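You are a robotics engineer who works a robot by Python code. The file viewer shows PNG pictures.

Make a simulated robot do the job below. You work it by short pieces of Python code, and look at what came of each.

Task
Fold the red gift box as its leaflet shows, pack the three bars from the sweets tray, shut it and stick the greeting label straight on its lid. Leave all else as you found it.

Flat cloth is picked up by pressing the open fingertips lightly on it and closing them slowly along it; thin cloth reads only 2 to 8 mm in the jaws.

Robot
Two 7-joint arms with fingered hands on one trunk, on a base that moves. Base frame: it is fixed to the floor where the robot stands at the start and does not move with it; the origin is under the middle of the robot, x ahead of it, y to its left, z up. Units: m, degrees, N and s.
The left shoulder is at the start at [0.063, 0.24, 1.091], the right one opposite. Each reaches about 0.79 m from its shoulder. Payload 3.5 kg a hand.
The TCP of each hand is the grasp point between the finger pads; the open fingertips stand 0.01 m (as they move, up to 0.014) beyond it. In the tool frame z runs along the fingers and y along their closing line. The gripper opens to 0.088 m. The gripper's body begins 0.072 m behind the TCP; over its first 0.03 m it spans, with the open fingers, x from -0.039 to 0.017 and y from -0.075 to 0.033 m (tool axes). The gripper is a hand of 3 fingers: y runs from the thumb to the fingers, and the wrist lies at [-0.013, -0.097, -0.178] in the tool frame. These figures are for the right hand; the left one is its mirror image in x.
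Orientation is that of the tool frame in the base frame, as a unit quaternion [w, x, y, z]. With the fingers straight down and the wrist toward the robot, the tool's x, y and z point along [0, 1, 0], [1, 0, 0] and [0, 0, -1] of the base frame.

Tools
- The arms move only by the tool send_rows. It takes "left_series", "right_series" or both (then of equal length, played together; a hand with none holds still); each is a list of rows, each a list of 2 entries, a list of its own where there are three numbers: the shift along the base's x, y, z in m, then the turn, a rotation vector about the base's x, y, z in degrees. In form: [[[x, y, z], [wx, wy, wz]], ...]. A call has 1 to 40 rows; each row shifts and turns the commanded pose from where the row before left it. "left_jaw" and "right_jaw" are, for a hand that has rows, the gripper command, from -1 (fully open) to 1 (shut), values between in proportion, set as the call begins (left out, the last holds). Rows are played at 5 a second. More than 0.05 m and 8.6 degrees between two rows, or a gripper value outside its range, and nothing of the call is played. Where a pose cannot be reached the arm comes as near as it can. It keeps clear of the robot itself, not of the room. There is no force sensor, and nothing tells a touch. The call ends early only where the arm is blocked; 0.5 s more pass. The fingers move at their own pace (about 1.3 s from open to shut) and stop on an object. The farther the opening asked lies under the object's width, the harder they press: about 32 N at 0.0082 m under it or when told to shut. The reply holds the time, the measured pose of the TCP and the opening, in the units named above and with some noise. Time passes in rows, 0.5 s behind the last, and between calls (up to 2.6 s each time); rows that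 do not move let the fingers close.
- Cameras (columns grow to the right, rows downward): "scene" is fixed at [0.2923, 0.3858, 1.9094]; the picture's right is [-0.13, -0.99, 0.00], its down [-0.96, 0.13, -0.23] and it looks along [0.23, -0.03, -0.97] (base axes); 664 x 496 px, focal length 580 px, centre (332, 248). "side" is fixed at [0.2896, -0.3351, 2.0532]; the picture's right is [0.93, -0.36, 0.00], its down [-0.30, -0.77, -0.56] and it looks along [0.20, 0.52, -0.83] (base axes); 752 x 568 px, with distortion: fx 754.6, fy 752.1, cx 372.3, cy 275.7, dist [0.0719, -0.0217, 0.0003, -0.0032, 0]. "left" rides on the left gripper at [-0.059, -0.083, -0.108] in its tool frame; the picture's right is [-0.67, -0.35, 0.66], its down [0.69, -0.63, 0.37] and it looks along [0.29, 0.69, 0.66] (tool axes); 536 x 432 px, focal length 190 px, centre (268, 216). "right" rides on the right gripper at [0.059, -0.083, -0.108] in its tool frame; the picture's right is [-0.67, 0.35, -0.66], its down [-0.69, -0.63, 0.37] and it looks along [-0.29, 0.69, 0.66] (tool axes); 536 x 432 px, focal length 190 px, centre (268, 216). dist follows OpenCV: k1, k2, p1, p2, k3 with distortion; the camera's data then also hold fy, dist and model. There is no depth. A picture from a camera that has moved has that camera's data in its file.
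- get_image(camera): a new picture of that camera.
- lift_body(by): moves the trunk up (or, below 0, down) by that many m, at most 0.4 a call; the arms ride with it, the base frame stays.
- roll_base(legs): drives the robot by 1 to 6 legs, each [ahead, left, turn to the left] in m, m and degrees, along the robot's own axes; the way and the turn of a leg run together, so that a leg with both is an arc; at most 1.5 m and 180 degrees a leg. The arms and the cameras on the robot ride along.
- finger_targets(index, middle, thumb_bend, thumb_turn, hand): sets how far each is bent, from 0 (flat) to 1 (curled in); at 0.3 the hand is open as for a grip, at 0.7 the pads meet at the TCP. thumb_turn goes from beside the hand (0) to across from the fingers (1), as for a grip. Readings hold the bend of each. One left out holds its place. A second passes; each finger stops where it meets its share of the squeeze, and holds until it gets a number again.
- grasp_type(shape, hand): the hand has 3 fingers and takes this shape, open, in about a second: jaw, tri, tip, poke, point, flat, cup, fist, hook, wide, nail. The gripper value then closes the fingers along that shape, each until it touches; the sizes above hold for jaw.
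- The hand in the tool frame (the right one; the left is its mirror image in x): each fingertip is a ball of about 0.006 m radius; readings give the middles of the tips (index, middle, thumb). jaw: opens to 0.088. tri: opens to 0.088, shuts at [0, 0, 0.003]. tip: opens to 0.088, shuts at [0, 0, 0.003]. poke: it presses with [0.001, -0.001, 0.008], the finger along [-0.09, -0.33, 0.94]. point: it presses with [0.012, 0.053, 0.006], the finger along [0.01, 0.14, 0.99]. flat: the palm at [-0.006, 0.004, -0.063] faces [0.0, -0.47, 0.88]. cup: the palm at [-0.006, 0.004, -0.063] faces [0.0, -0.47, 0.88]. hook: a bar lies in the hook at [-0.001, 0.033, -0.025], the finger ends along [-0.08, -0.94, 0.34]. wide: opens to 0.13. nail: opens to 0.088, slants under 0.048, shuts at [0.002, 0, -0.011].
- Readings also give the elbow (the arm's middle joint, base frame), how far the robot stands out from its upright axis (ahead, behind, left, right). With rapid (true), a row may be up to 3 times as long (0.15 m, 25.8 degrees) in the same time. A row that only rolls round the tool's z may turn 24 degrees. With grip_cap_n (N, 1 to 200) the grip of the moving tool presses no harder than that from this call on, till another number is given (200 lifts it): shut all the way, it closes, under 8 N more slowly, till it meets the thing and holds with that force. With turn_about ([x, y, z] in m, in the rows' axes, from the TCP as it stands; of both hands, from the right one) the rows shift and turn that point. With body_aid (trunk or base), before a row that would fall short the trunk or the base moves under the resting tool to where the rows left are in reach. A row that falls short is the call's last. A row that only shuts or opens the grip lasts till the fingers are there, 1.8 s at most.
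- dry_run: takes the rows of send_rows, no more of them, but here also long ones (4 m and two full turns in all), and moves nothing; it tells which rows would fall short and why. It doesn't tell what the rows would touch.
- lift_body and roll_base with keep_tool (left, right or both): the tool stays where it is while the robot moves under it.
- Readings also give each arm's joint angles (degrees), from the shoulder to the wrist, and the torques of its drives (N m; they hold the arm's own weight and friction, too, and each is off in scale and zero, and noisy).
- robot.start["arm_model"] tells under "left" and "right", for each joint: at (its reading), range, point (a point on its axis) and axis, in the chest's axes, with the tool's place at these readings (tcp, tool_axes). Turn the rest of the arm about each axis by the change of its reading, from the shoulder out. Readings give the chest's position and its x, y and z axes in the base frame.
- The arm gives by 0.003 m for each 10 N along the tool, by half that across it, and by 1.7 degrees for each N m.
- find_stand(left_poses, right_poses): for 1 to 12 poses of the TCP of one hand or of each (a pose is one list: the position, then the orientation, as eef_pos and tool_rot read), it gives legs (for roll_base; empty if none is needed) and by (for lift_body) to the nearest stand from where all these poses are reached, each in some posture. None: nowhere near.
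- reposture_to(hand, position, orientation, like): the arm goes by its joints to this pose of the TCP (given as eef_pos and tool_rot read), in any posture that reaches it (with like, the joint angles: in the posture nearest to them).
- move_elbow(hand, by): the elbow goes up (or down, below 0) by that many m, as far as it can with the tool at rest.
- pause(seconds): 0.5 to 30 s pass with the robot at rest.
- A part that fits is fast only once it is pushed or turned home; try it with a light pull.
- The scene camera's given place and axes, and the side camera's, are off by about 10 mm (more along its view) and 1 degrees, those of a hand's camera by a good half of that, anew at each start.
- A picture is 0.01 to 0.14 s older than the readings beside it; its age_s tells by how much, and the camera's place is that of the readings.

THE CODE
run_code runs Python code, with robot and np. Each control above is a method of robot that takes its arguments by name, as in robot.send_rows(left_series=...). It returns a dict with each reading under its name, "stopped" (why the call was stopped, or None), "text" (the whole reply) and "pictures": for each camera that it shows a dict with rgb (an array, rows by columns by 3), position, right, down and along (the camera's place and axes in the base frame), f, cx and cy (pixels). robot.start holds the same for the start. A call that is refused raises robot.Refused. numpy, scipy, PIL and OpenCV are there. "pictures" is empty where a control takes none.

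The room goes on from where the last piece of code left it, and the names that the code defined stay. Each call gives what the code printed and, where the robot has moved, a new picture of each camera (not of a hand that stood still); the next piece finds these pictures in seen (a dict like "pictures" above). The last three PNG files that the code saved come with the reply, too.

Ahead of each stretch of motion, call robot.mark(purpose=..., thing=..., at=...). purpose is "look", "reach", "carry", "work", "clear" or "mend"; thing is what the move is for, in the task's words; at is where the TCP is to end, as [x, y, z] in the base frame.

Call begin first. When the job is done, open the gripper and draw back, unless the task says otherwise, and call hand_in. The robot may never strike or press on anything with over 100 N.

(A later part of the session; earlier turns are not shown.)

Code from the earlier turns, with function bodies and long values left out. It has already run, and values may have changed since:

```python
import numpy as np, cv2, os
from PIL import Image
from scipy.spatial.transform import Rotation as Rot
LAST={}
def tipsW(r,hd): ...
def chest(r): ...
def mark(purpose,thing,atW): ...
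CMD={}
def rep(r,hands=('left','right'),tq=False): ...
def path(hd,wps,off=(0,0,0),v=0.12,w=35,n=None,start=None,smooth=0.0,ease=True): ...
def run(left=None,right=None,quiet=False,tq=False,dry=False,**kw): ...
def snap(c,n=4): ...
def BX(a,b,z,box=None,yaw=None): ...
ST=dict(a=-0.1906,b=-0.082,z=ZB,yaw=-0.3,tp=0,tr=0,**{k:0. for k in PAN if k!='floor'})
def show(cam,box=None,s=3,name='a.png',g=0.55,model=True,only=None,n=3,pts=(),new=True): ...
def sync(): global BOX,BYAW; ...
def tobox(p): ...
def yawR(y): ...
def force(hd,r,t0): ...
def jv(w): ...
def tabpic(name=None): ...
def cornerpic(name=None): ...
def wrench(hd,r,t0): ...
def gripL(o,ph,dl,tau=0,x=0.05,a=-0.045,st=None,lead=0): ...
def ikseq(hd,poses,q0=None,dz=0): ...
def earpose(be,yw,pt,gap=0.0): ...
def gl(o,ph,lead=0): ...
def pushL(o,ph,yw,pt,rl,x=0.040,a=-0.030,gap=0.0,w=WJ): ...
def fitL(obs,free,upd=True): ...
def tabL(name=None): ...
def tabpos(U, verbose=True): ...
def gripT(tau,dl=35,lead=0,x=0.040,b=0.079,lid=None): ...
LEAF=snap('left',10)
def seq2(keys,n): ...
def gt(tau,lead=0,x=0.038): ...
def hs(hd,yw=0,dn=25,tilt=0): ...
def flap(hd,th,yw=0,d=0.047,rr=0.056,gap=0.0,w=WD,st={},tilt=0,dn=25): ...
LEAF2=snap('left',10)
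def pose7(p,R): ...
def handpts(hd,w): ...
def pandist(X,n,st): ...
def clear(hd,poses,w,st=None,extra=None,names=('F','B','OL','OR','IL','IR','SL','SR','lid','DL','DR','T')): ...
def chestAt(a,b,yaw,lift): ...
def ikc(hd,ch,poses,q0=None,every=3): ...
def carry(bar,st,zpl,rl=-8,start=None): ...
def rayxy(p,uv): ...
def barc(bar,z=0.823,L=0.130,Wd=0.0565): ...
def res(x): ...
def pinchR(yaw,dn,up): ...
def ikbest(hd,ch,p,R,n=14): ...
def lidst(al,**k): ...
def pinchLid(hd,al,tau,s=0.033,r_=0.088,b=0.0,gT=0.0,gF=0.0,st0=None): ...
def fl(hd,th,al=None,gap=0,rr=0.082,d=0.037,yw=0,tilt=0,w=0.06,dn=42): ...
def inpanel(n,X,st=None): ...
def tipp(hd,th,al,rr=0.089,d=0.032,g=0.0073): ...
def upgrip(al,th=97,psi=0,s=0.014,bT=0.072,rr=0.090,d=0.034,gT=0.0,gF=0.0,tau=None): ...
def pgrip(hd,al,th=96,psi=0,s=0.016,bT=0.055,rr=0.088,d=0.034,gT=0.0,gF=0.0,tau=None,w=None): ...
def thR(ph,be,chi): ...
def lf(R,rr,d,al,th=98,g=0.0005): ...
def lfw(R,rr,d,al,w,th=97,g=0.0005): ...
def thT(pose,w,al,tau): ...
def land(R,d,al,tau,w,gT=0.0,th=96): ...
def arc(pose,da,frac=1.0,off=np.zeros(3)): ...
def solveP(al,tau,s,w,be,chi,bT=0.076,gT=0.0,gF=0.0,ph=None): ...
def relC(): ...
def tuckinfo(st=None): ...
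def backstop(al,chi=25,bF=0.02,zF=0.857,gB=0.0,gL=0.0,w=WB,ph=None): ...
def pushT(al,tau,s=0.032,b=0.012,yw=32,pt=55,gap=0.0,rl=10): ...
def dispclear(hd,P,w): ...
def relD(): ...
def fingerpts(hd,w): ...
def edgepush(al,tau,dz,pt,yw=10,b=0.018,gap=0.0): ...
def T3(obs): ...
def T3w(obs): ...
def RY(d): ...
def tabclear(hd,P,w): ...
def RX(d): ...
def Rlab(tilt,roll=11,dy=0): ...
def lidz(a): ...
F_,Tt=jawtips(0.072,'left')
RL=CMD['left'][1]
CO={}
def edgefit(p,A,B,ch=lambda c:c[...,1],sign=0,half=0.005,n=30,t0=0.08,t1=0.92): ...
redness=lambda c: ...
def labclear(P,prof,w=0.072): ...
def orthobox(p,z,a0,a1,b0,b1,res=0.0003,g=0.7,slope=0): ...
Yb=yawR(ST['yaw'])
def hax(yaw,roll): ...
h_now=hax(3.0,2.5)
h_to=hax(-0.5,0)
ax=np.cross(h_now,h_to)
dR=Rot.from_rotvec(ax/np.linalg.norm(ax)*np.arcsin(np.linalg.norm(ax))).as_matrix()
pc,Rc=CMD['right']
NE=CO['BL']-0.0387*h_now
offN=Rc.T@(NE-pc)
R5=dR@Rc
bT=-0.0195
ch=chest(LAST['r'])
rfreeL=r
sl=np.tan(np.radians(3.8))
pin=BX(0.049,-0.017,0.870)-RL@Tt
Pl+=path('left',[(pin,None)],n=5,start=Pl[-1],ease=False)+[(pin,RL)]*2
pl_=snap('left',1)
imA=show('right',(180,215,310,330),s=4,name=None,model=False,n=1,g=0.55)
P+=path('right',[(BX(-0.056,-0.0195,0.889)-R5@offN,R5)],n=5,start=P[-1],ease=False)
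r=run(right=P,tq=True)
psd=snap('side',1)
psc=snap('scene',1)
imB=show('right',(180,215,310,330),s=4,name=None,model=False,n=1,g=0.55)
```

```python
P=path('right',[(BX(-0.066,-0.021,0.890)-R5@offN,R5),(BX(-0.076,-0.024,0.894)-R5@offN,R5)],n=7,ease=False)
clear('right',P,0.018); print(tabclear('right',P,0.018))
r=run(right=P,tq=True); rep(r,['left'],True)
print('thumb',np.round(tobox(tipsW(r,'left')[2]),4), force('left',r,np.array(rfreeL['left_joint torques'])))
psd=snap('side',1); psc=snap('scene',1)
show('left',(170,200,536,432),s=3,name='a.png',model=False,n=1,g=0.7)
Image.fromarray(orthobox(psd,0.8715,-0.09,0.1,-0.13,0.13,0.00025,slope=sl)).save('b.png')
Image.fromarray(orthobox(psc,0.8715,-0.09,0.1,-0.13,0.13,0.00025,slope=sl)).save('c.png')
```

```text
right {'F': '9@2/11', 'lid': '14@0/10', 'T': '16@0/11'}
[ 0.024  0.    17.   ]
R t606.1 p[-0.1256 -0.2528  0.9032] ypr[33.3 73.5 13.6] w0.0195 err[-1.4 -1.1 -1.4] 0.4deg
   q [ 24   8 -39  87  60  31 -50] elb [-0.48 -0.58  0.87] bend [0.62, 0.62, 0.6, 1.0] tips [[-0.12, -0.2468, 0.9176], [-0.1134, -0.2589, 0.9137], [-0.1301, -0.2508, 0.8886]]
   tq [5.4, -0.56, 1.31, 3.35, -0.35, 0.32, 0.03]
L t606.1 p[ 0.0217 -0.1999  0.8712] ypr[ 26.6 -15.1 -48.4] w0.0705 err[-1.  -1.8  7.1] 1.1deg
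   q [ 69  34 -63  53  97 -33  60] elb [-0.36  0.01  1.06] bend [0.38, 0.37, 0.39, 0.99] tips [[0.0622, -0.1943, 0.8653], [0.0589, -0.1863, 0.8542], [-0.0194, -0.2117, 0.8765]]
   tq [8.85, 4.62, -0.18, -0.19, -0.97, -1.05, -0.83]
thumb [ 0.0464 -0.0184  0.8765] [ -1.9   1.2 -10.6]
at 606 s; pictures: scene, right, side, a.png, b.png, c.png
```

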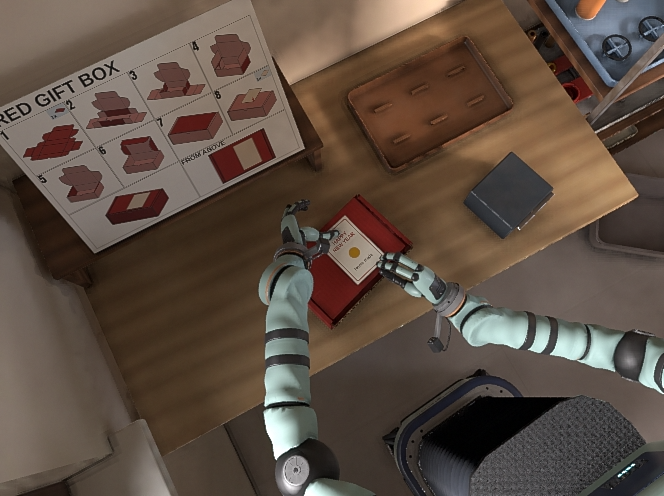

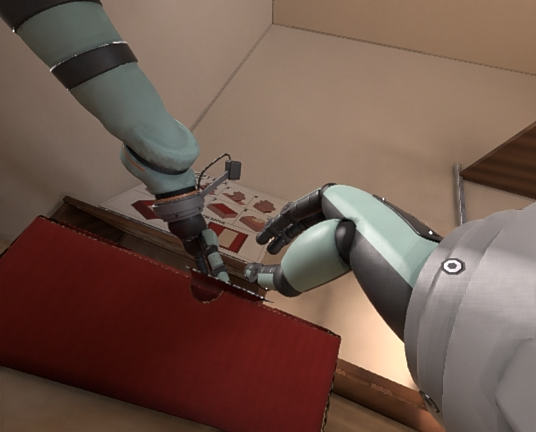

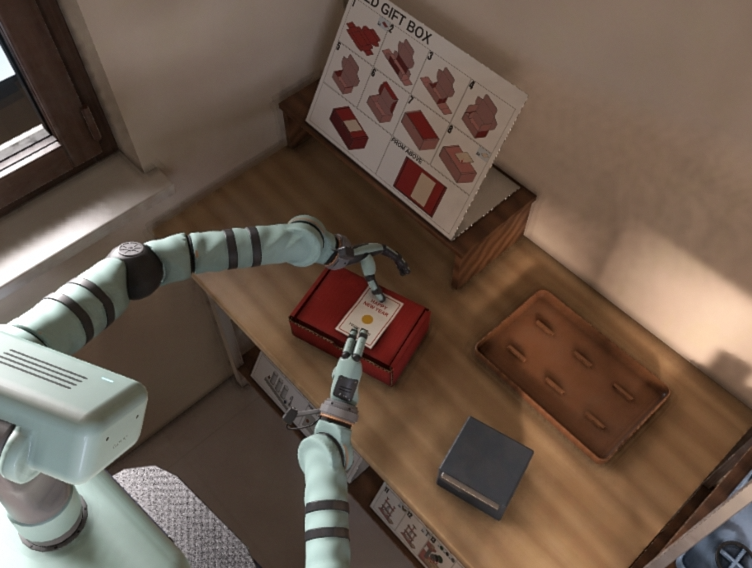

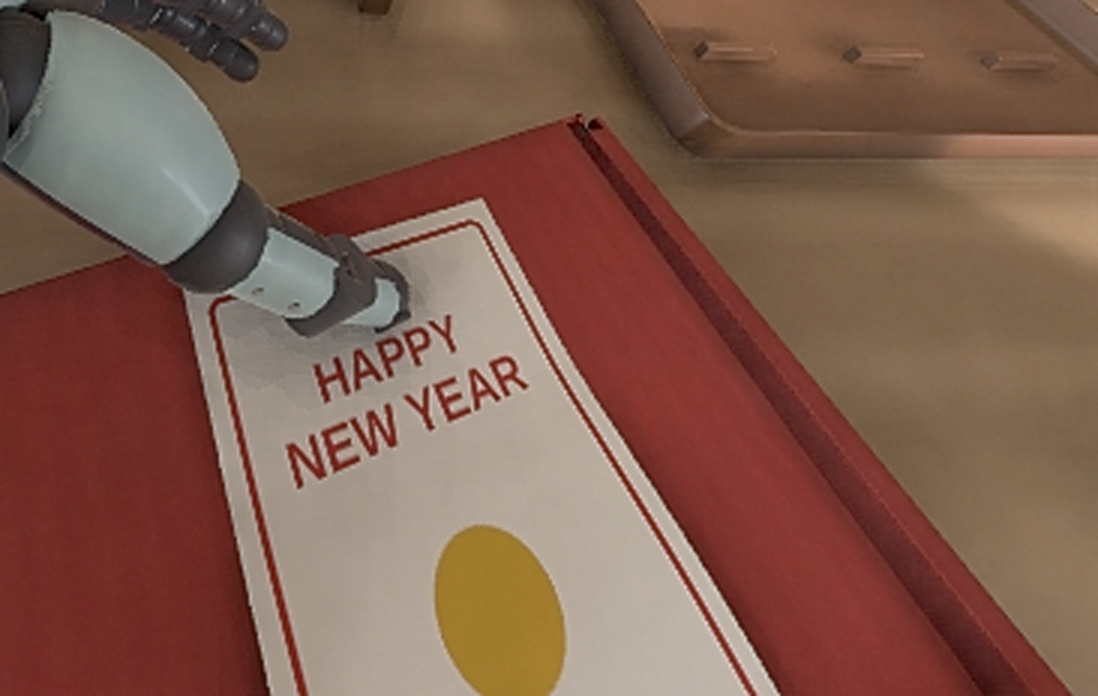

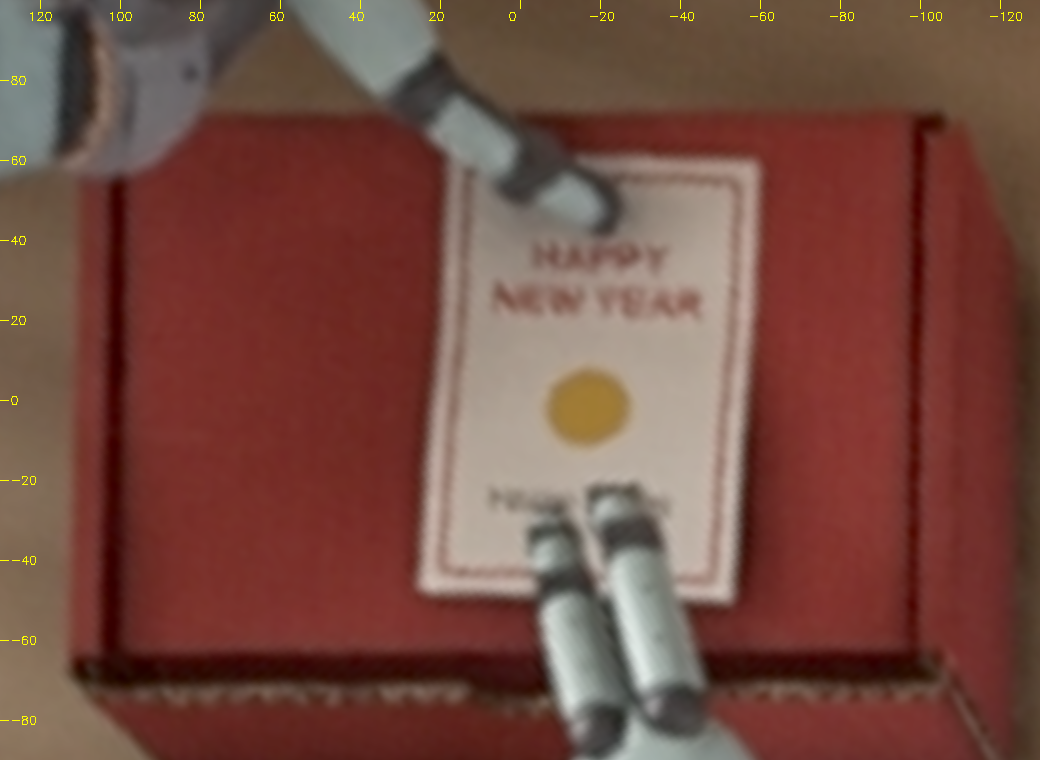

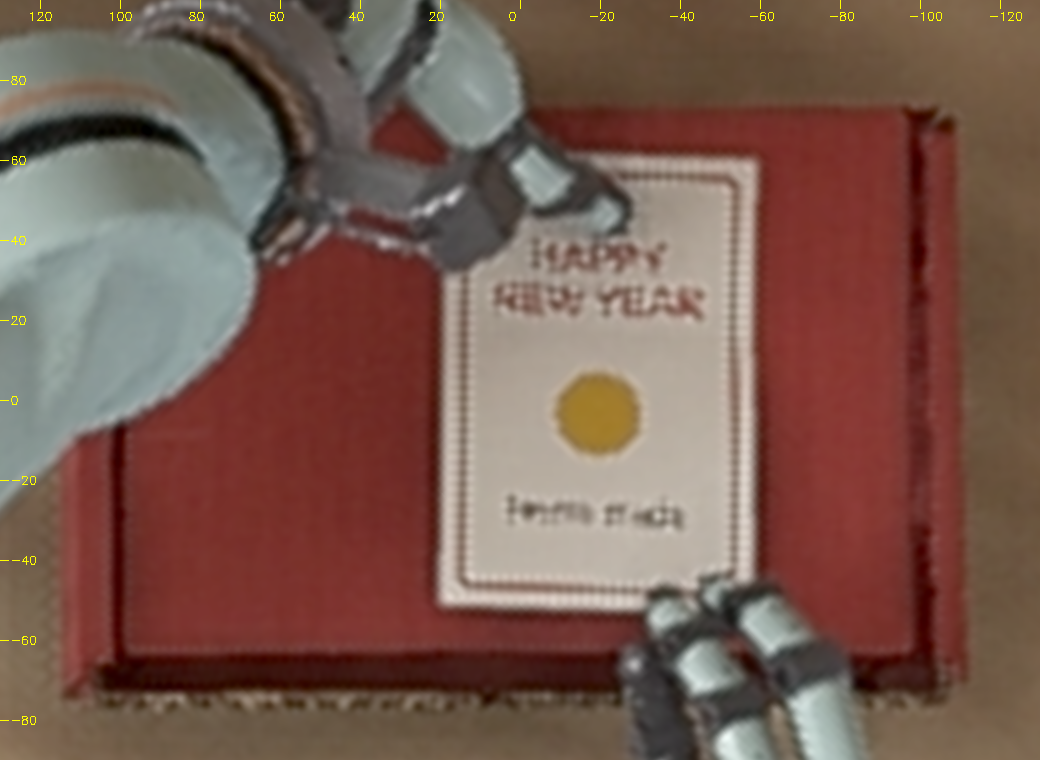

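```python
for nm,p in (('a.png',LEAF),('b.png',LEAF2)):
    im=(255*(np.clip(p['rgb'],0,255)/255)**0.7).astype(np.uint8); Image.fromarray(cv2.resize(im,None,fx=2.2,fy=2.2,interpolation=cv2.INTER_CUBIC)).save(nm)
show('scene',(215,55,295,135),s=10,name='c.png',model=False,n=1,g=0.7)
```

```text
at 606 s; pictures: a.png, b.png, c.png
```

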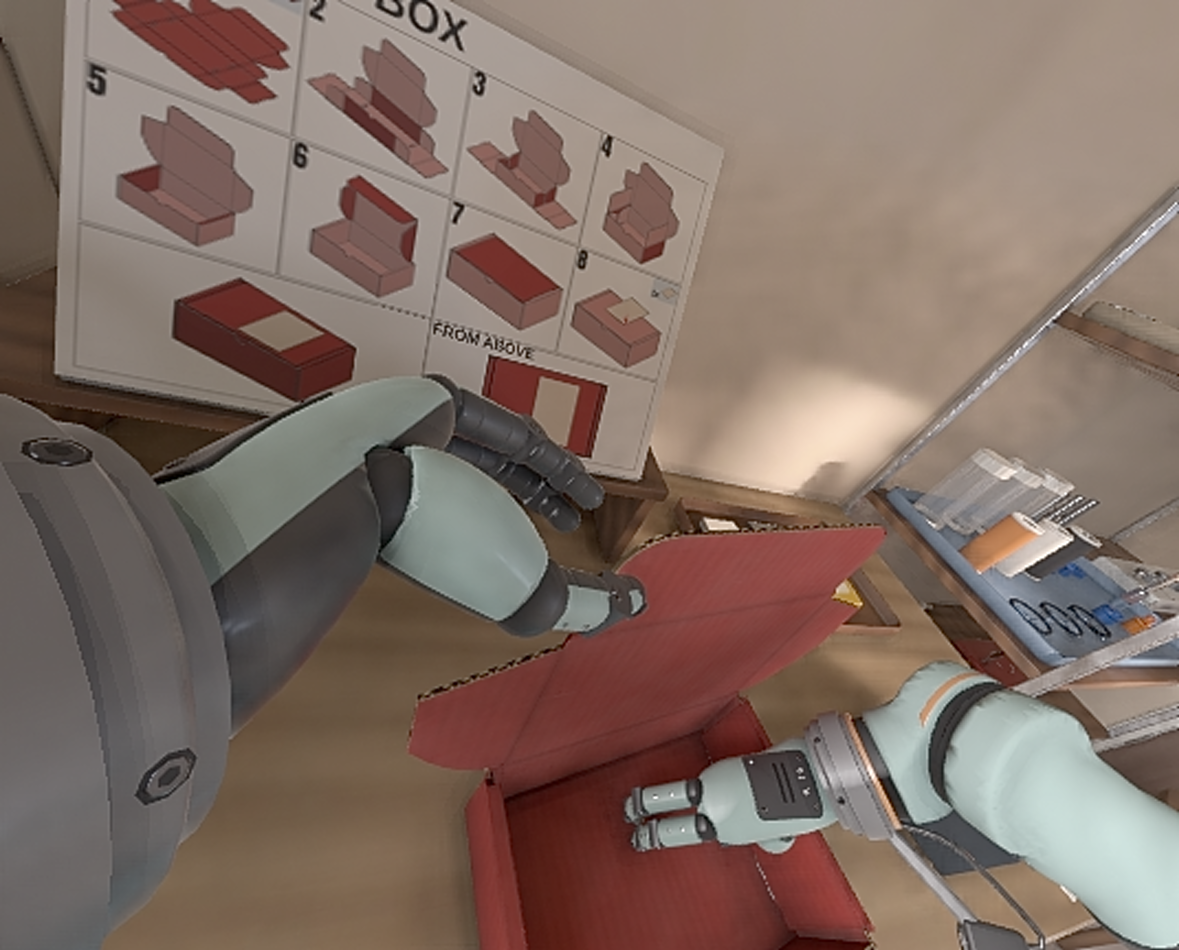

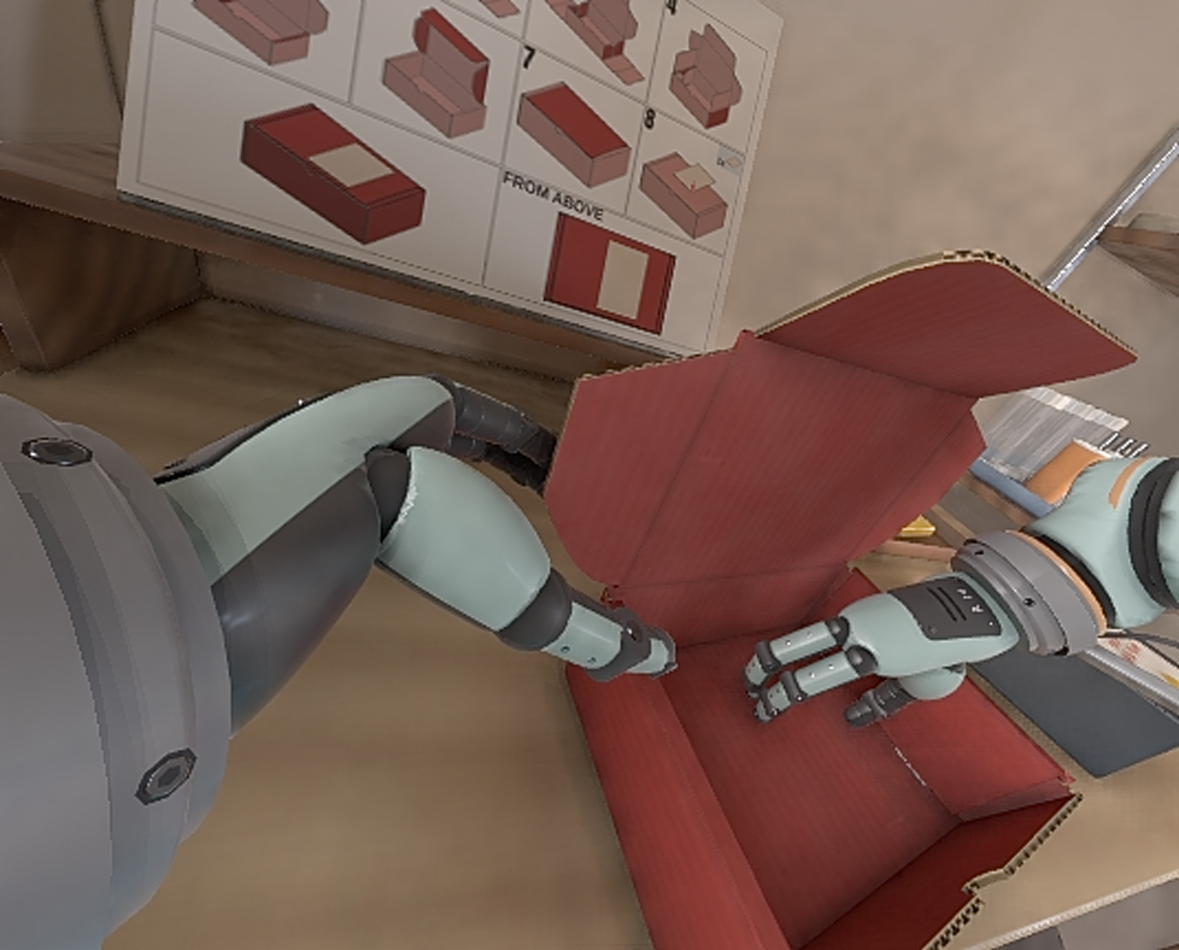

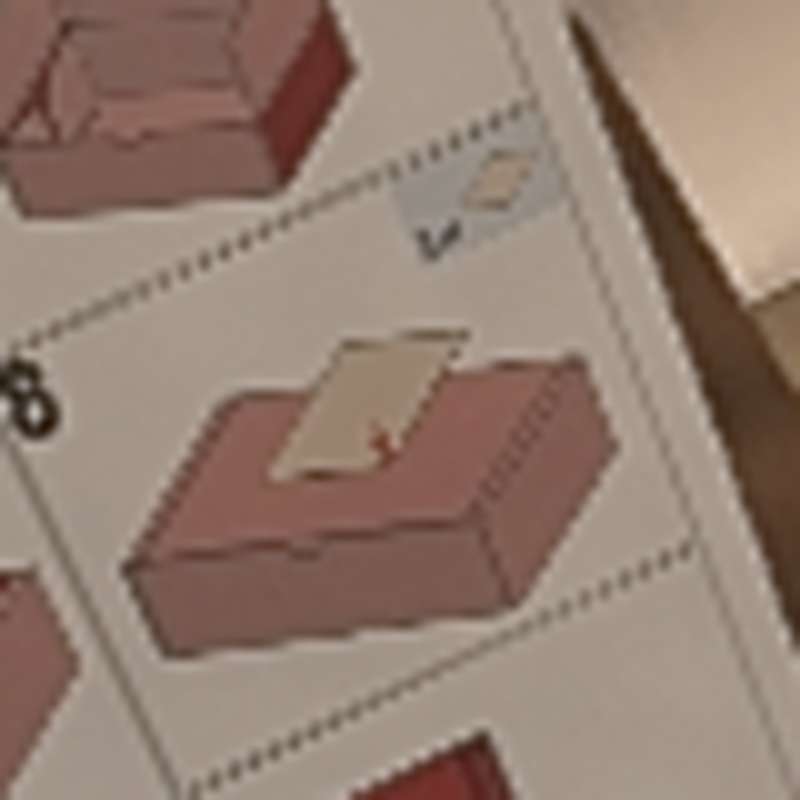

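```python
c_=BX(-0.002,0.0003,0); ST['a'],ST['b']=float(c_[0]),float(c_[1]); sync()
ch=chest(LAST['r'])
def tipz(a): return 0.8765-0.0664*(0.048-a)
for th,ph in [(20,0),(20,12),(25,20),(15,25)]:
    Rn=Yb@RY(-th)@RX(ph)@Yb.T@RL
    print(th,ph,'z axis',np.round(Yb.T@Rn[:,2],2),'up in tool',np.round(Rn[2],2))
    q=None
    for a_ in (0.005,-0.037):
        pp=BX(a_,-0.02,tipz(a_))-Rn@Tt
        H,rad=handpts('left',0.072); Xb=np.array([tobox(x) for x in pp+H@Rn.T]); hz=Xb[:,2]-rad-np.array([lidz(min(a,0.074)) for a in Xb[:,0]])
        print('  ',a_,np.round(hz*1000).astype(int))
        q=ikc('left',ch,path('left',[(pp,Rn)]),every=100)
```

```text
20 0 z axis [ 0.1  -0.75 -0.65] up in tool [-0.73  0.19 -0.65]
   0.005 [14 23 36 44 51  4 13 21 30 36  0  9 19 32 45 49 44 58 95]
   0 [ 68  36 -66  59  86 -25  65] e0.0002 m 56 elb [-0.36  0.02  1.06] wr [-0.11 -0.09  0.98]
   3 [ 54  39 -53  80  34 -27  96] e0.0001 m 61 elb [-0.41  0.05  1.01] wr [-0.17 -0.11  0.97]
   -0.037 [13 22 35 44 51  3 12 20 29 36  0  9 19 32 45 49 44 58 95]
   0 [ 68  37 -66  60  86 -26  67] e0.0002 m 57 elb [-0.36  0.03  1.06] wr [-0.11 -0.09  0.98]
   4 [ 48  40 -51  91  27 -34 104] e0.0000 m 53 elb [-0.43  0.06  0.99] wr [-0.21 -0.12  0.97]
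20 12 z axis [ 0.15 -0.6  -0.79] up in tool [-0.59  0.19 -0.79]
   0.005 [ 13  24  39  49  57   5  16  27  37  46   0  11  23  40  56  63  61  85
 102]
   0 [ 69  36 -67  58  86 -28  67] e0.0001 m 55 elb [-0.36  0.02  1.06] wr [-0.1  -0.09  0.99]
   4 [ 62  40 -62  83  33 -43 109] e0.0000 m 61 elb [-0.38  0.05  1.04] wr [-0.17 -0.14  1.  ]
   -0.037 [ 12  23  38  49  58   4  15  26  37  46   0  11  23  40  56  63  61  85
 102]
   0 [ 69  37 -68  61  83 -27  72] e0.0000 m 58 elb [-0.36  0.03  1.06] wr [-0.11 -0.09  0.99]
   4 [ 57  42 -60  94  29 -51 116] e0.0000 m 50 elb [-0.4   0.06  1.03] wr [-0.21 -0.15  0.99]
25 20 z axis [ 0.25 -0.48 -0.84] up in tool [-0.47  0.28 -0.84]
   0.005 [20 32 47 57 66 13 25 37 48 57  0 11 25 44 65 70 69 92 98]
   0 [ 70  36 -67  57  86 -28  68] e0.0001 m 55 elb [-0.36  0.02  1.06] wr [-0.1  -0.09  0.99]
   5 [ 64  39 -64  86  29 -54 116] e0.0000 m 56 elb [-0.38  0.04  1.04] wr [-0.18 -0.16  1.  ]
   -0.037 [19 31 46 57 66 12 24 37 48 57  0 11 25 44 65 70 69 92 98]
   0 [ 70  37 -69  60  83 -27  72] e0.0000 m 57 elb [-0.36  0.02  1.06] wr [-0.11 -0.09  0.99]
   5 [ 60  41 -64  96  27 -63 121] e0.0000 m 47 elb [-0.39  0.05  1.03] wr [-0.22 -0.17  1.  ]
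15 25 z axis [ 0.11 -0.41 -0.91] up in tool [-0.41  0.11 -0.91]
   0.005 [  5  17  33  46  57  -1  12  25  38  49  -1  12  26  45  62  73  78 113
 107]
   0 [ 70  35 -67  56  88 -30  67] e0.0001 m 54 elb [-0.36  0.02  1.06] wr [-0.1  -0.09  0.99]
   5 [ 75  40 -75  80  49 -56 114] e0.0000 m 58 elb [-0.35  0.03  1.09] wr [-0.16 -0.17  1.02]
   -0.037 [  4  16  32  46  57  -2  10  24  38  49   0  12  26  45  62  73  78 113
 107]
   0 [ 70  36 -68  59  86 -29  71] e0.0001 m 56 elb [-0.36  0.02  1.07] wr [-0.1  -0.09  0.99]
   5 [ 71  42 -74  92  46 -65 122] e0.0000 m 50 elb [-0.36  0.04  1.08] wr [-0.2  -0.18  1.02]
at 606 s; pictures: none, as the robot has not moved
```

```python
Rn=Yb@RY(-28)@RX(8)@Yb.T@RL
def press(a_,b_,Rn,start,depth=0.0055,lift=0.016,dwell=3,nmove=None):
    tip0=start[0]+start[1]@Tt; up=tip0.copy(); up[2]=max(tip0[2],tipz(tobox(tip0)[0])+lift*0.8)
    tgt=BX(a_+0.002,b_+0.001,tipz(a_))
    P=path('left',[(up,None),(tgt+[0,0,lift],Rn),(tgt+[0,0,0.004],None)],off=Tt,start=start,v=0.06,w=35,smooth=0.12,n=nmove)
    P+=path('left',[(tgt-[0,0,depth],None)],off=Tt,start=P[-1],n=3,ease=False)
    return P+[P[-1]]*dwell
Pl=press(0.006,-0.021,Rn,CMD['left'])
P=path('right',[(BX(-0.11,-0.045,0.92),None),(BX(-0.16,-0.13,0.95),pinchR(40,22,True))],v=0.12,smooth=0.2)
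print(len(Pl),len(P),tabclear('right',P,0.05)); clear('right',P,0.03); clear('left',Pl,0.072); ikc('right',ch,P,every=100); ikc('left',ch,Pl,every=100)
mark('work','greeting label: press its middle on the lid',Pl[-1][0])
r=run(left=Pl,right=P,tq=True)
print('thumb',np.round(tobox(tipsW(r,'left')[2]),4))
psd=snap('side',1); psc=snap('scene',1)
show('left',(120,160,536,432),s=2,name='a.png',model=False,n=1,g=0.7)
Image.fromarray(orthobox(psd,0.8715,-0.09,0.1,-0.13,0.13,0.00025,slope=sl)).save('b.png')
show('right',(60,180,330,380),s=4,name='c.png',model=False,n=1,g=0.7)
```

```text
15 9 [ 0.048  0.    17.   ]
right {'F': '12@0/10', 'lid': '24@0/10', 'T': '24@0/10'}
left {'B': '15@11/5', 'lid': '-8@11/10'}
   0 [ 22   8 -38  90  61  30 -51] e0.0000 m 31 elb [-0.49 -0.58  0.87] wr [-0.3  -0.37  0.86]
   8 [  5  21 -21 119  81  -6 -57] e0.0000 m 25 elb [-0.57 -0.67  0.87] wr [-0.33 -0.52  0.93]
   0 [ 69  33 -62  52  98 -32  57] e0.0000 m 49 elb [-0.36  0.01  1.06] wr [-0.09 -0.08  0.99]
   14 [ 54  38 -53  83  18 -36 107] e0.0000 m 60 elb [-0.41  0.05  1.  ] wr [-0.18 -0.13  0.97]
L t609.6 p[-0.0211 -0.2148  0.8906] ypr[  1.2  23.2 -38.7] w0.0717 err[-1.2 -1.9  8. ] 1.1deg
   q [ 54  38 -53  85  21 -37 106] elb [-0.4   0.05  1.01] bend [0.38, 0.37, 0.38, 0.97] tips [[0.0177, -0.2091, 0.9036], [0.0185, -0.1983, 0.8945], [-0.058, -0.2295, 0.8782]]
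   tq [4.34, 2.01, -2.8, -0.32, 0.24, -1.13, -0.86]
R t609.6 p[-0.1871 -0.3792  0.9533] ypr[39.6 68.3 -0.2] w0.0197 err[-0.6 -0.6  3.3] 0.6deg
   q [  4  21 -20 119  80  -6 -57] elb [-0.57 -0.67  0.87] bend [0.62, 0.62, 0.6, 1.0] tips [[-0.1835, -0.3693, 0.966], [-0.1753, -0.381, 0.9656], [-0.1906, -0.3814, 0.9384]]
   tq [2.95, 1.6, 1.35, 3.08, -0.12, 0.37, 0.06]
thumb [ 0.0063 -0.0245  0.8782]
at 610 s; pictures: scene, right, left, side, a.png, b.png, c.png
```

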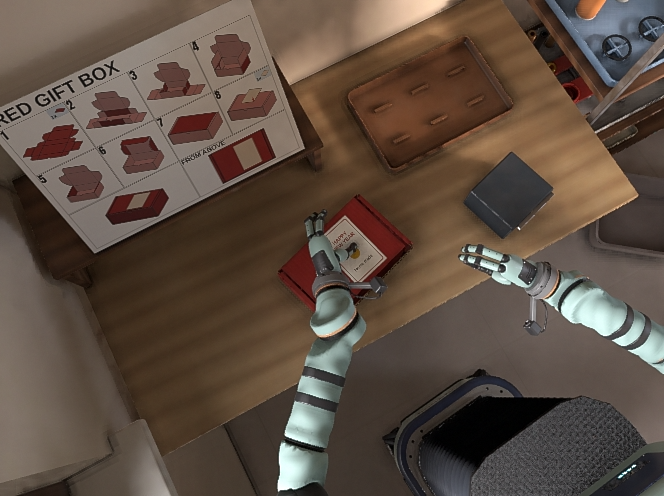

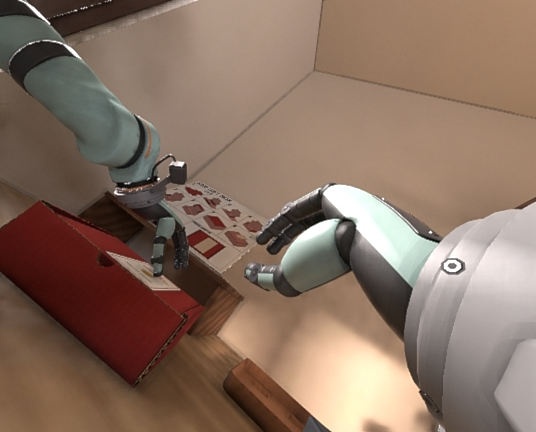

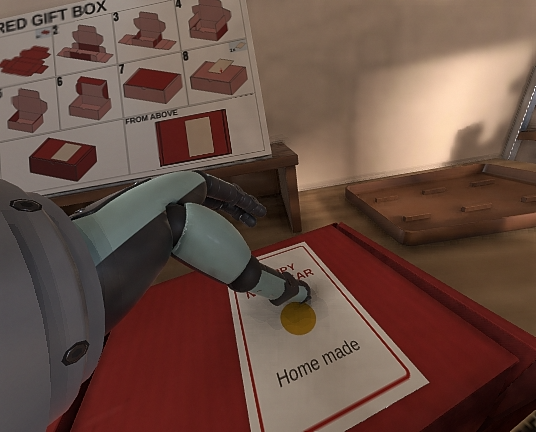

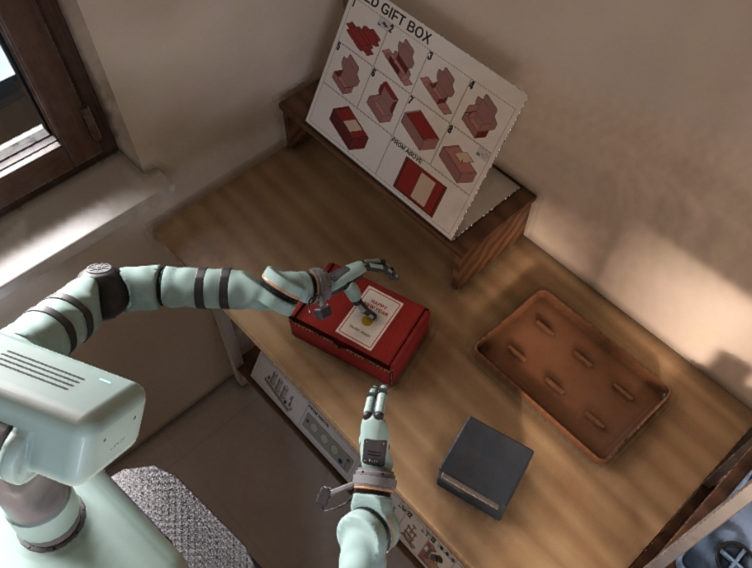

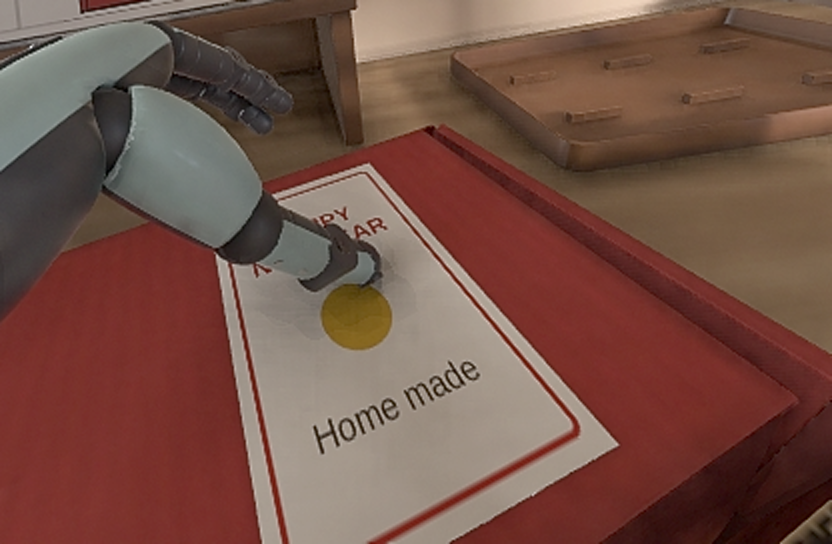

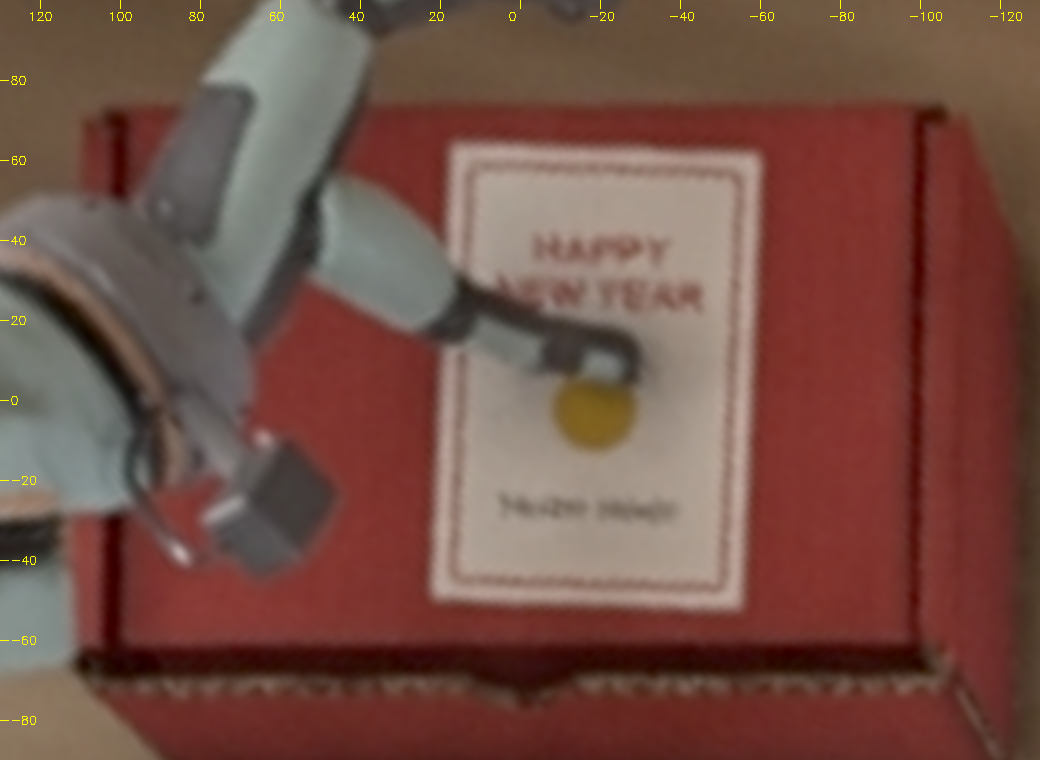

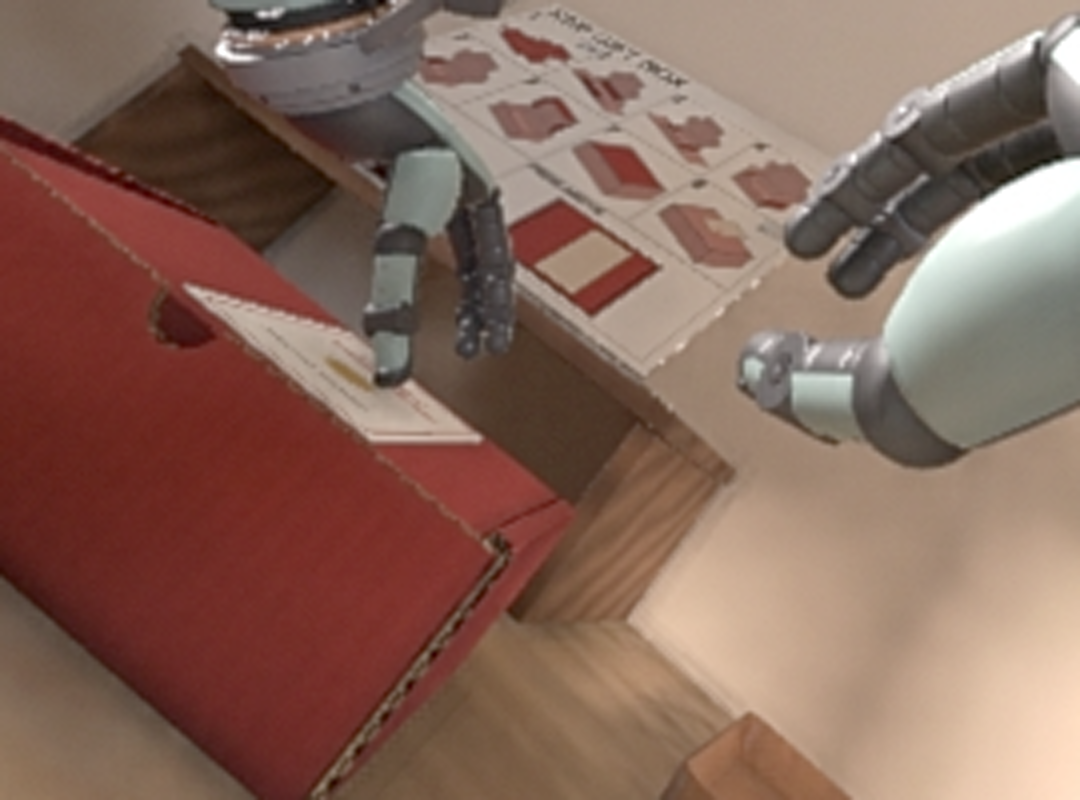

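```python
Pl=press(-0.036,-0.016,Rn,CMD['left'],depth=0.0035,lift=0.02,dwell=4)
print(len(Pl)); clear('left',Pl,0.072); ikc('left',chest(LAST['r']),Pl,every=100)
mark('work','greeting label: press its near end on the lid',Pl[-1][0])
r=run(left=Pl,tq=True)
print('thumb',np.round(tobox(tipsW(r,'left')[2]),4))
psd=snap('side',1); psc=snap('scene',1)
show('left',(120,160,536,432),s=2,name='a.png',model=False,n=1,g=0.7)
Image.fromarray(orthobox(psd,0.8715,-0.09,0.1,-0.13,0.13,0.00025,slope=sl)).save('b.png')
show('right',(60,200,240,340),s=6,name='c.png',model=False,n=1,g=0.7)
```

```text
16
left {'F': '31@11/11', 'B': '21@0/5', 'lid': '-6@11/10', 'T': '21@11/11'}
   0 [ 54  37 -53  83  19 -36 106] e0.0000 m 60 elb [-0.41  0.05  1.  ] wr [-0.18 -0.13  0.98]
   15 [ 48  39 -51  94  16 -43 110] e0.0000 m 50 elb [-0.43  0.06  0.99] wr [-0.22 -0.14  0.97]
L t613.3 p[-0.0628 -0.223   0.8887] ypr[  1.1  23.2 -38.5] w0.0692 err[-1.2 -2.7  6.9] 1.0deg
   q [ 49  40 -52  96  18 -45 111] elb [-0.43  0.07  0.99] bend [0.38, 0.37, 0.38, 0.97] tips [[-0.0239, -0.2174, 0.9017], [-0.0231, -0.2066, 0.8927], [-0.1005, -0.237, 0.8755]]
   tq [4.34, 3.41, -1.39, -0.48, 0.21, -1.02, -0.78]
thumb [-0.0366 -0.0194  0.8755]
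at 613 s; pictures: scene, left, side, a.png, b.png, c.png
```

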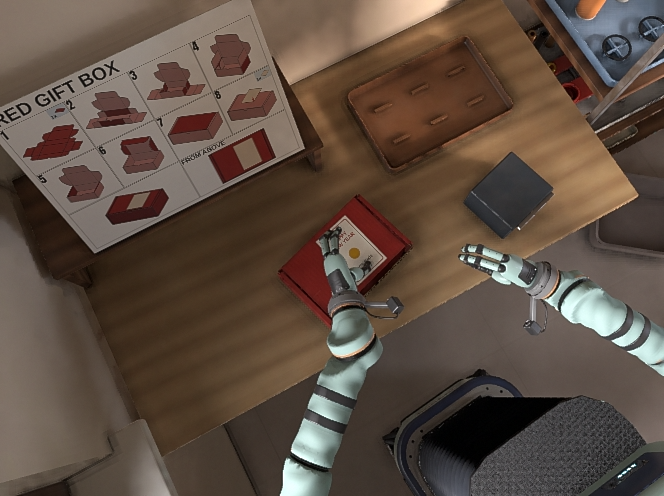

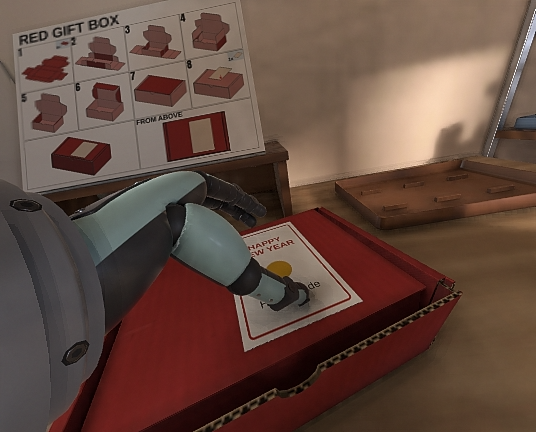

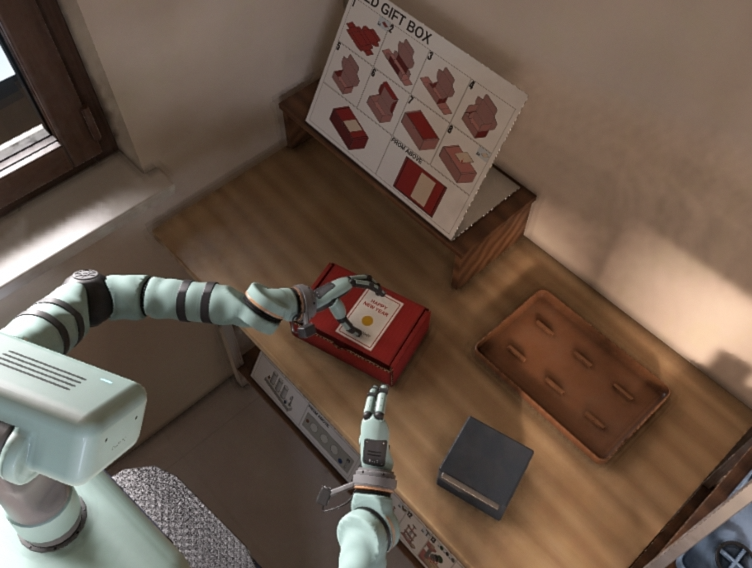

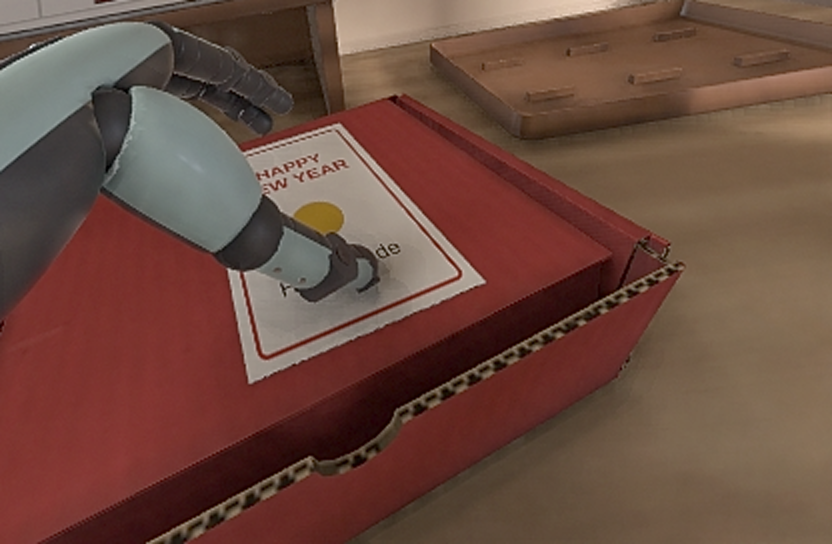

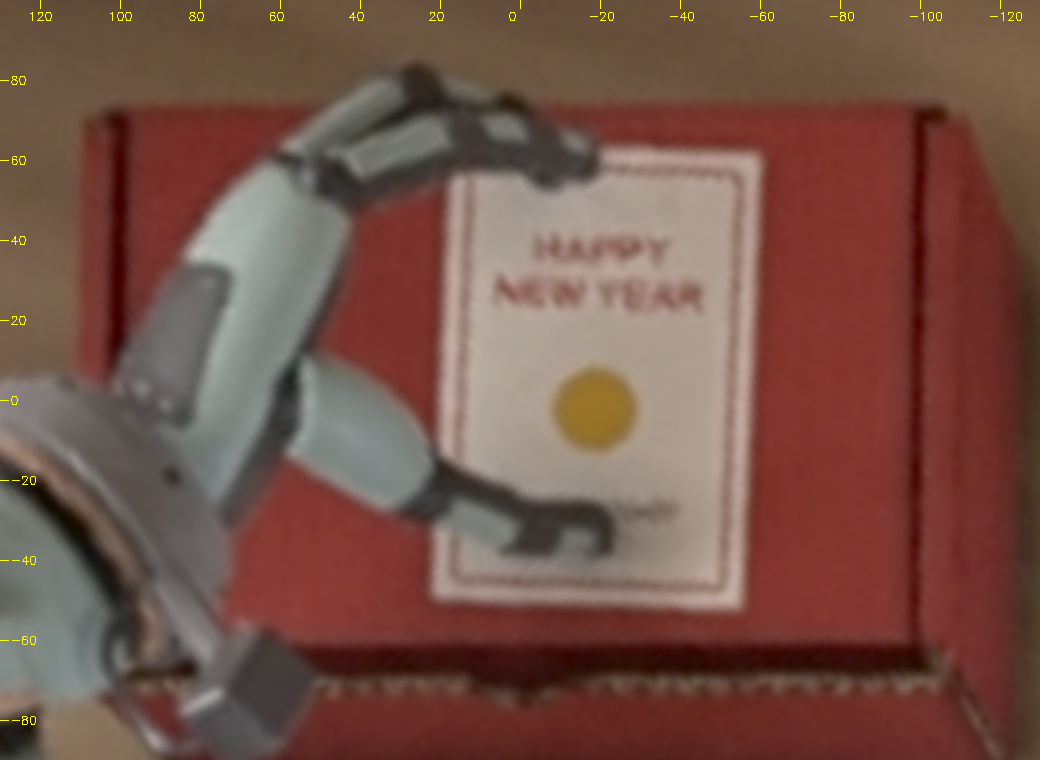

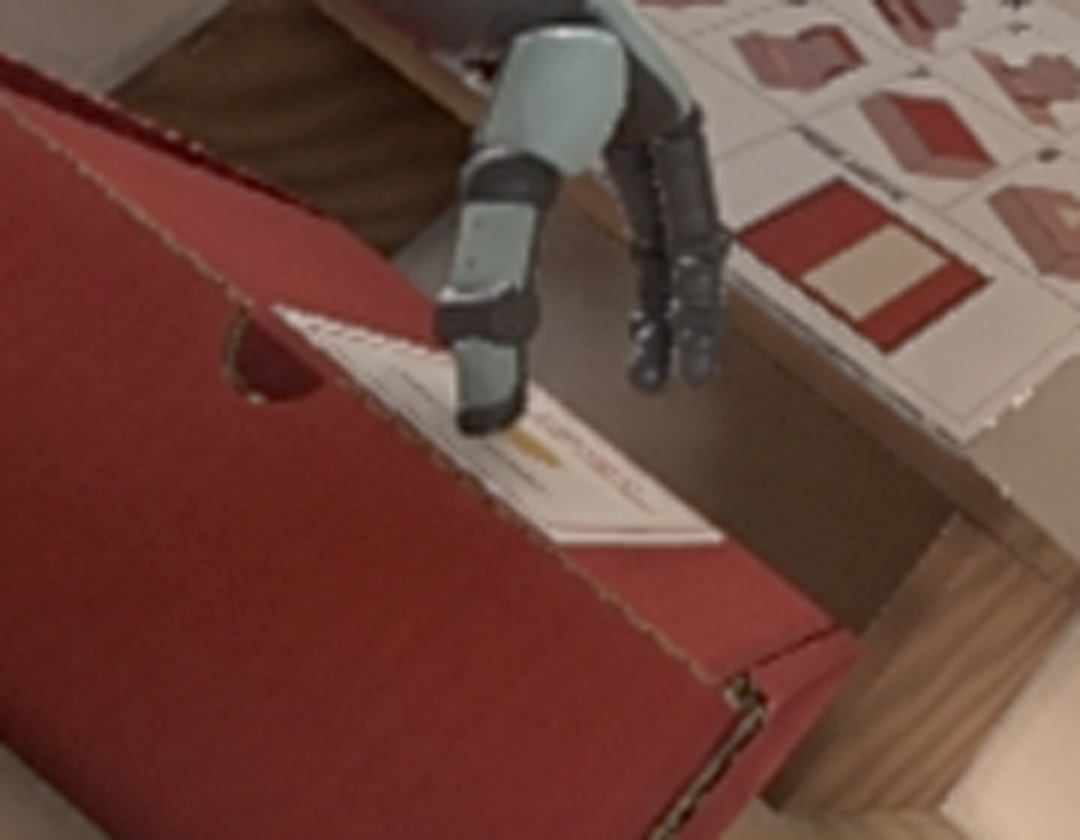

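```python
Pl=[]; st_=CMD['left']
for a_,b_ in [(-0.038,0.009),(-0.040,-0.041),(0.049,-0.045),(0.051,0.005)]:
    tip0=st_[0]+st_[1]@Tt; up=tip0.copy(); up[2]=tipz(tobox(tip0)[0])+0.016
    tgt=BX(a_+0.002,b_+0.002,tipz(a_))
    Q=path('left',[(up,None),(tgt+[0,0,0.017],Rn),(tgt+[0,0,0.007],None)],off=Tt,start=st_,v=0.075,smooth=0.1)
    Q+=path('left',[(tgt-[0,0,0.002],None)],off=Tt,start=Q[-1],n=2,ease=False); Q+=[Q[-1]]*3
    Pl+=Q; st_=Q[-1]
print(len(Pl)); clear('left',Pl,0.072); ikc('left',chest(LAST['r']),Pl,every=12)
print([round(tobox(p+R@Tt)[2]-tipz(tobox(p+R@Tt)[0]),3) for p,R in Pl])
```

```text
49
left {'F': '27@18/11', 'B': '14@45/10', 'lid': '-5@45/10', 'T': '17@18/10'}
   0 [ 49  40 -52  95  17 -44 111] e0.0001 m 49 elb [-0.43  0.06  0.99] wr [-0.22 -0.14  0.98]
   12 [ 49  43 -51  98  19 -45 111] e0.0000 m 46 elb [-0.43  0.07  1.  ] wr [-0.23 -0.13  0.99]
   24 [ 53  37 -52  91  19 -46 111] e0.0000 m 52 elb [-0.41  0.04  1.  ] wr [-0.21 -0.16  0.99]
   36 [ 62  32 -57  67  21 -28 103] e0.0001 m 55 elb [-0.38  0.01  1.02] wr [-0.13 -0.14  0.98]
   48 [ 60  40 -58  72  24 -25 101] e0.0001 m 62 elb [-0.39  0.05  1.03] wr [-0.15 -0.09  0.98]
[np.float64(0.005), np.float64(0.015), np.float64(0.016), np.float64(0.014), np.float64(0.007), np.float64(0.002), np.float64(-0.002), np.float64(-0.002), np.float64(-0.002), np.float64(-0.002), np.float64(0.006), np.float64(0.015), np.float64(0.016), np.float64(0.016), np.float64(0.017), np.float64(0.014), np.float64(0.007), np.float64(0.002), np.float64(-0.002), np.float64(-0.002), np.float64(-0.002), np.float64(-0.002), np.float64(0.006), np.float64(0.014), np.float64(0.016), np.float64(0.016), np.float64(0.016), np.float64(0.017), np.float64(0.017), np.float64(0.017), np.float64(0.014), np.float64(0.007), np.float64(0.002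), np.float64(-0.002), np.float64(-0.002), np.float64(-0.002), np.float64(-0.002), np.float64(0.006), np.float64(0.015), np.float64(0.016), np.float64(0.016), np.float64(0.017), np.float64(0.014), np.float64(0.007), np.float64(0.002), np.float64(-0.002), np.float64(-0.002), np.float64(-0.002), np.float64(-0.002)]
at 613 s; pictures: none, as the robot has not moved
```

```python
mark('work','greeting label: press its corners',Pl[-1][0])
r=run(left=Pl[:22],tq=True); print('thumb',np.round(tobox(tipsW(r,'left')[2]),4))
r=run(left=Pl[22:],tq=True); print('thumb',np.round(tobox(tipsW(r,'left')[2]),4))
tip0=CMD['left'][0]+Rn@Tt
Pl2=path('left',[(tip0+[0,0,0.03],None),(BX(-0.03,0.125,0.965),None)],off=Tt,v=0.11,smooth=0.2)
clear('left',Pl2[2:],0.088); ikc('left',chest(r),Pl2,every=100)
mark('clear','greeting label',Pl2[-1][0])
r=run(left=Pl2)
psd=snap('side',6); psc=snap('scene',6)
Image.fromarray(orthobox(psc,0.8715,-0.09,0.1,-0.13,0.13,0.00025,slope=sl)).save('a.png')
Image.fromarray(orthobox(psd,0.8715,-0.09,0.1,-0.13,0.13,0.00025,slope=sl)).save('b.png')
show('right',(40,190,240,390),s=5,name='c.png',model=False,n=3,g=0.7)
```

```text
L t618.2 p[-0.059  -0.2464  0.8893] ypr[  0.8  23.6 -38.4] w0.0708 err[-0.5 -1.9  6.3] 0.8deg
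   q [ 50  36 -52  94  17 -47 112] elb [-0.42  0.05  0.99] bend [0.38, 0.37, 0.38, 0.97] tips [[-0.0202, -0.2408, 0.9025], [-0.0193, -0.23, 0.8935], [-0.0953, -0.2603, 0.8752]]
   tq [7.31, 2.73, 0.06, 0.66, 0.29, -0.65, -0.6]
thumb [-0.0383 -0.0431  0.8752]
L t624.1 p[ 0.0145 -0.1758  0.8939] ypr[  0.8  23.9 -38.4] w0.0732 err[-0.8 -1.7  4.9] 0.6deg
   q [ 59  40 -57  75  25 -27 100] elb [-0.39  0.05  1.03] bend [0.38, 0.37, 0.36, 0.98] tips [[0.0532, -0.1701, 0.9073], [0.0541, -0.1592, 0.8983], [-0.0213, -0.1896, 0.8796]]
   tq [10.03, 3.77, 1.09, 1.53, 0.08, -0.35, -0.44]
thumb [0.053  0.0031 0.8796]
left {'lid': '29@0/10'}
   0 [ 60  40 -57  74  26 -27 100] e0.0001 m 63 elb [-0.39  0.05  1.04] wr [-0.15 -0.09  0.99]
   10 [ 49  71 -50 110  34 -34 107] e0.0000 m 34 elb [-0.49  0.17  1.1 ] wr [-0.26 -0.    1.07]
L t627.3 p[-0.0971 -0.0855  0.9785] ypr[  0.8  24.2 -38.2] w0.0721 err[ 1.2 -0.3 -0.8] 0.2deg
   q [ 50  71 -50 111  34 -34 109] elb [-0.49  0.17  1.1 ] bend [0.38, 0.37, 0.37, 0.98] tips [[-0.0585, -0.0798, 0.9921], [-0.0576, -0.0689, 0.9831], [-0.1354, -0.0985, 0.9637]]
at 627 s; pictures: scene, left, side, a.png, b.png, c.png
```

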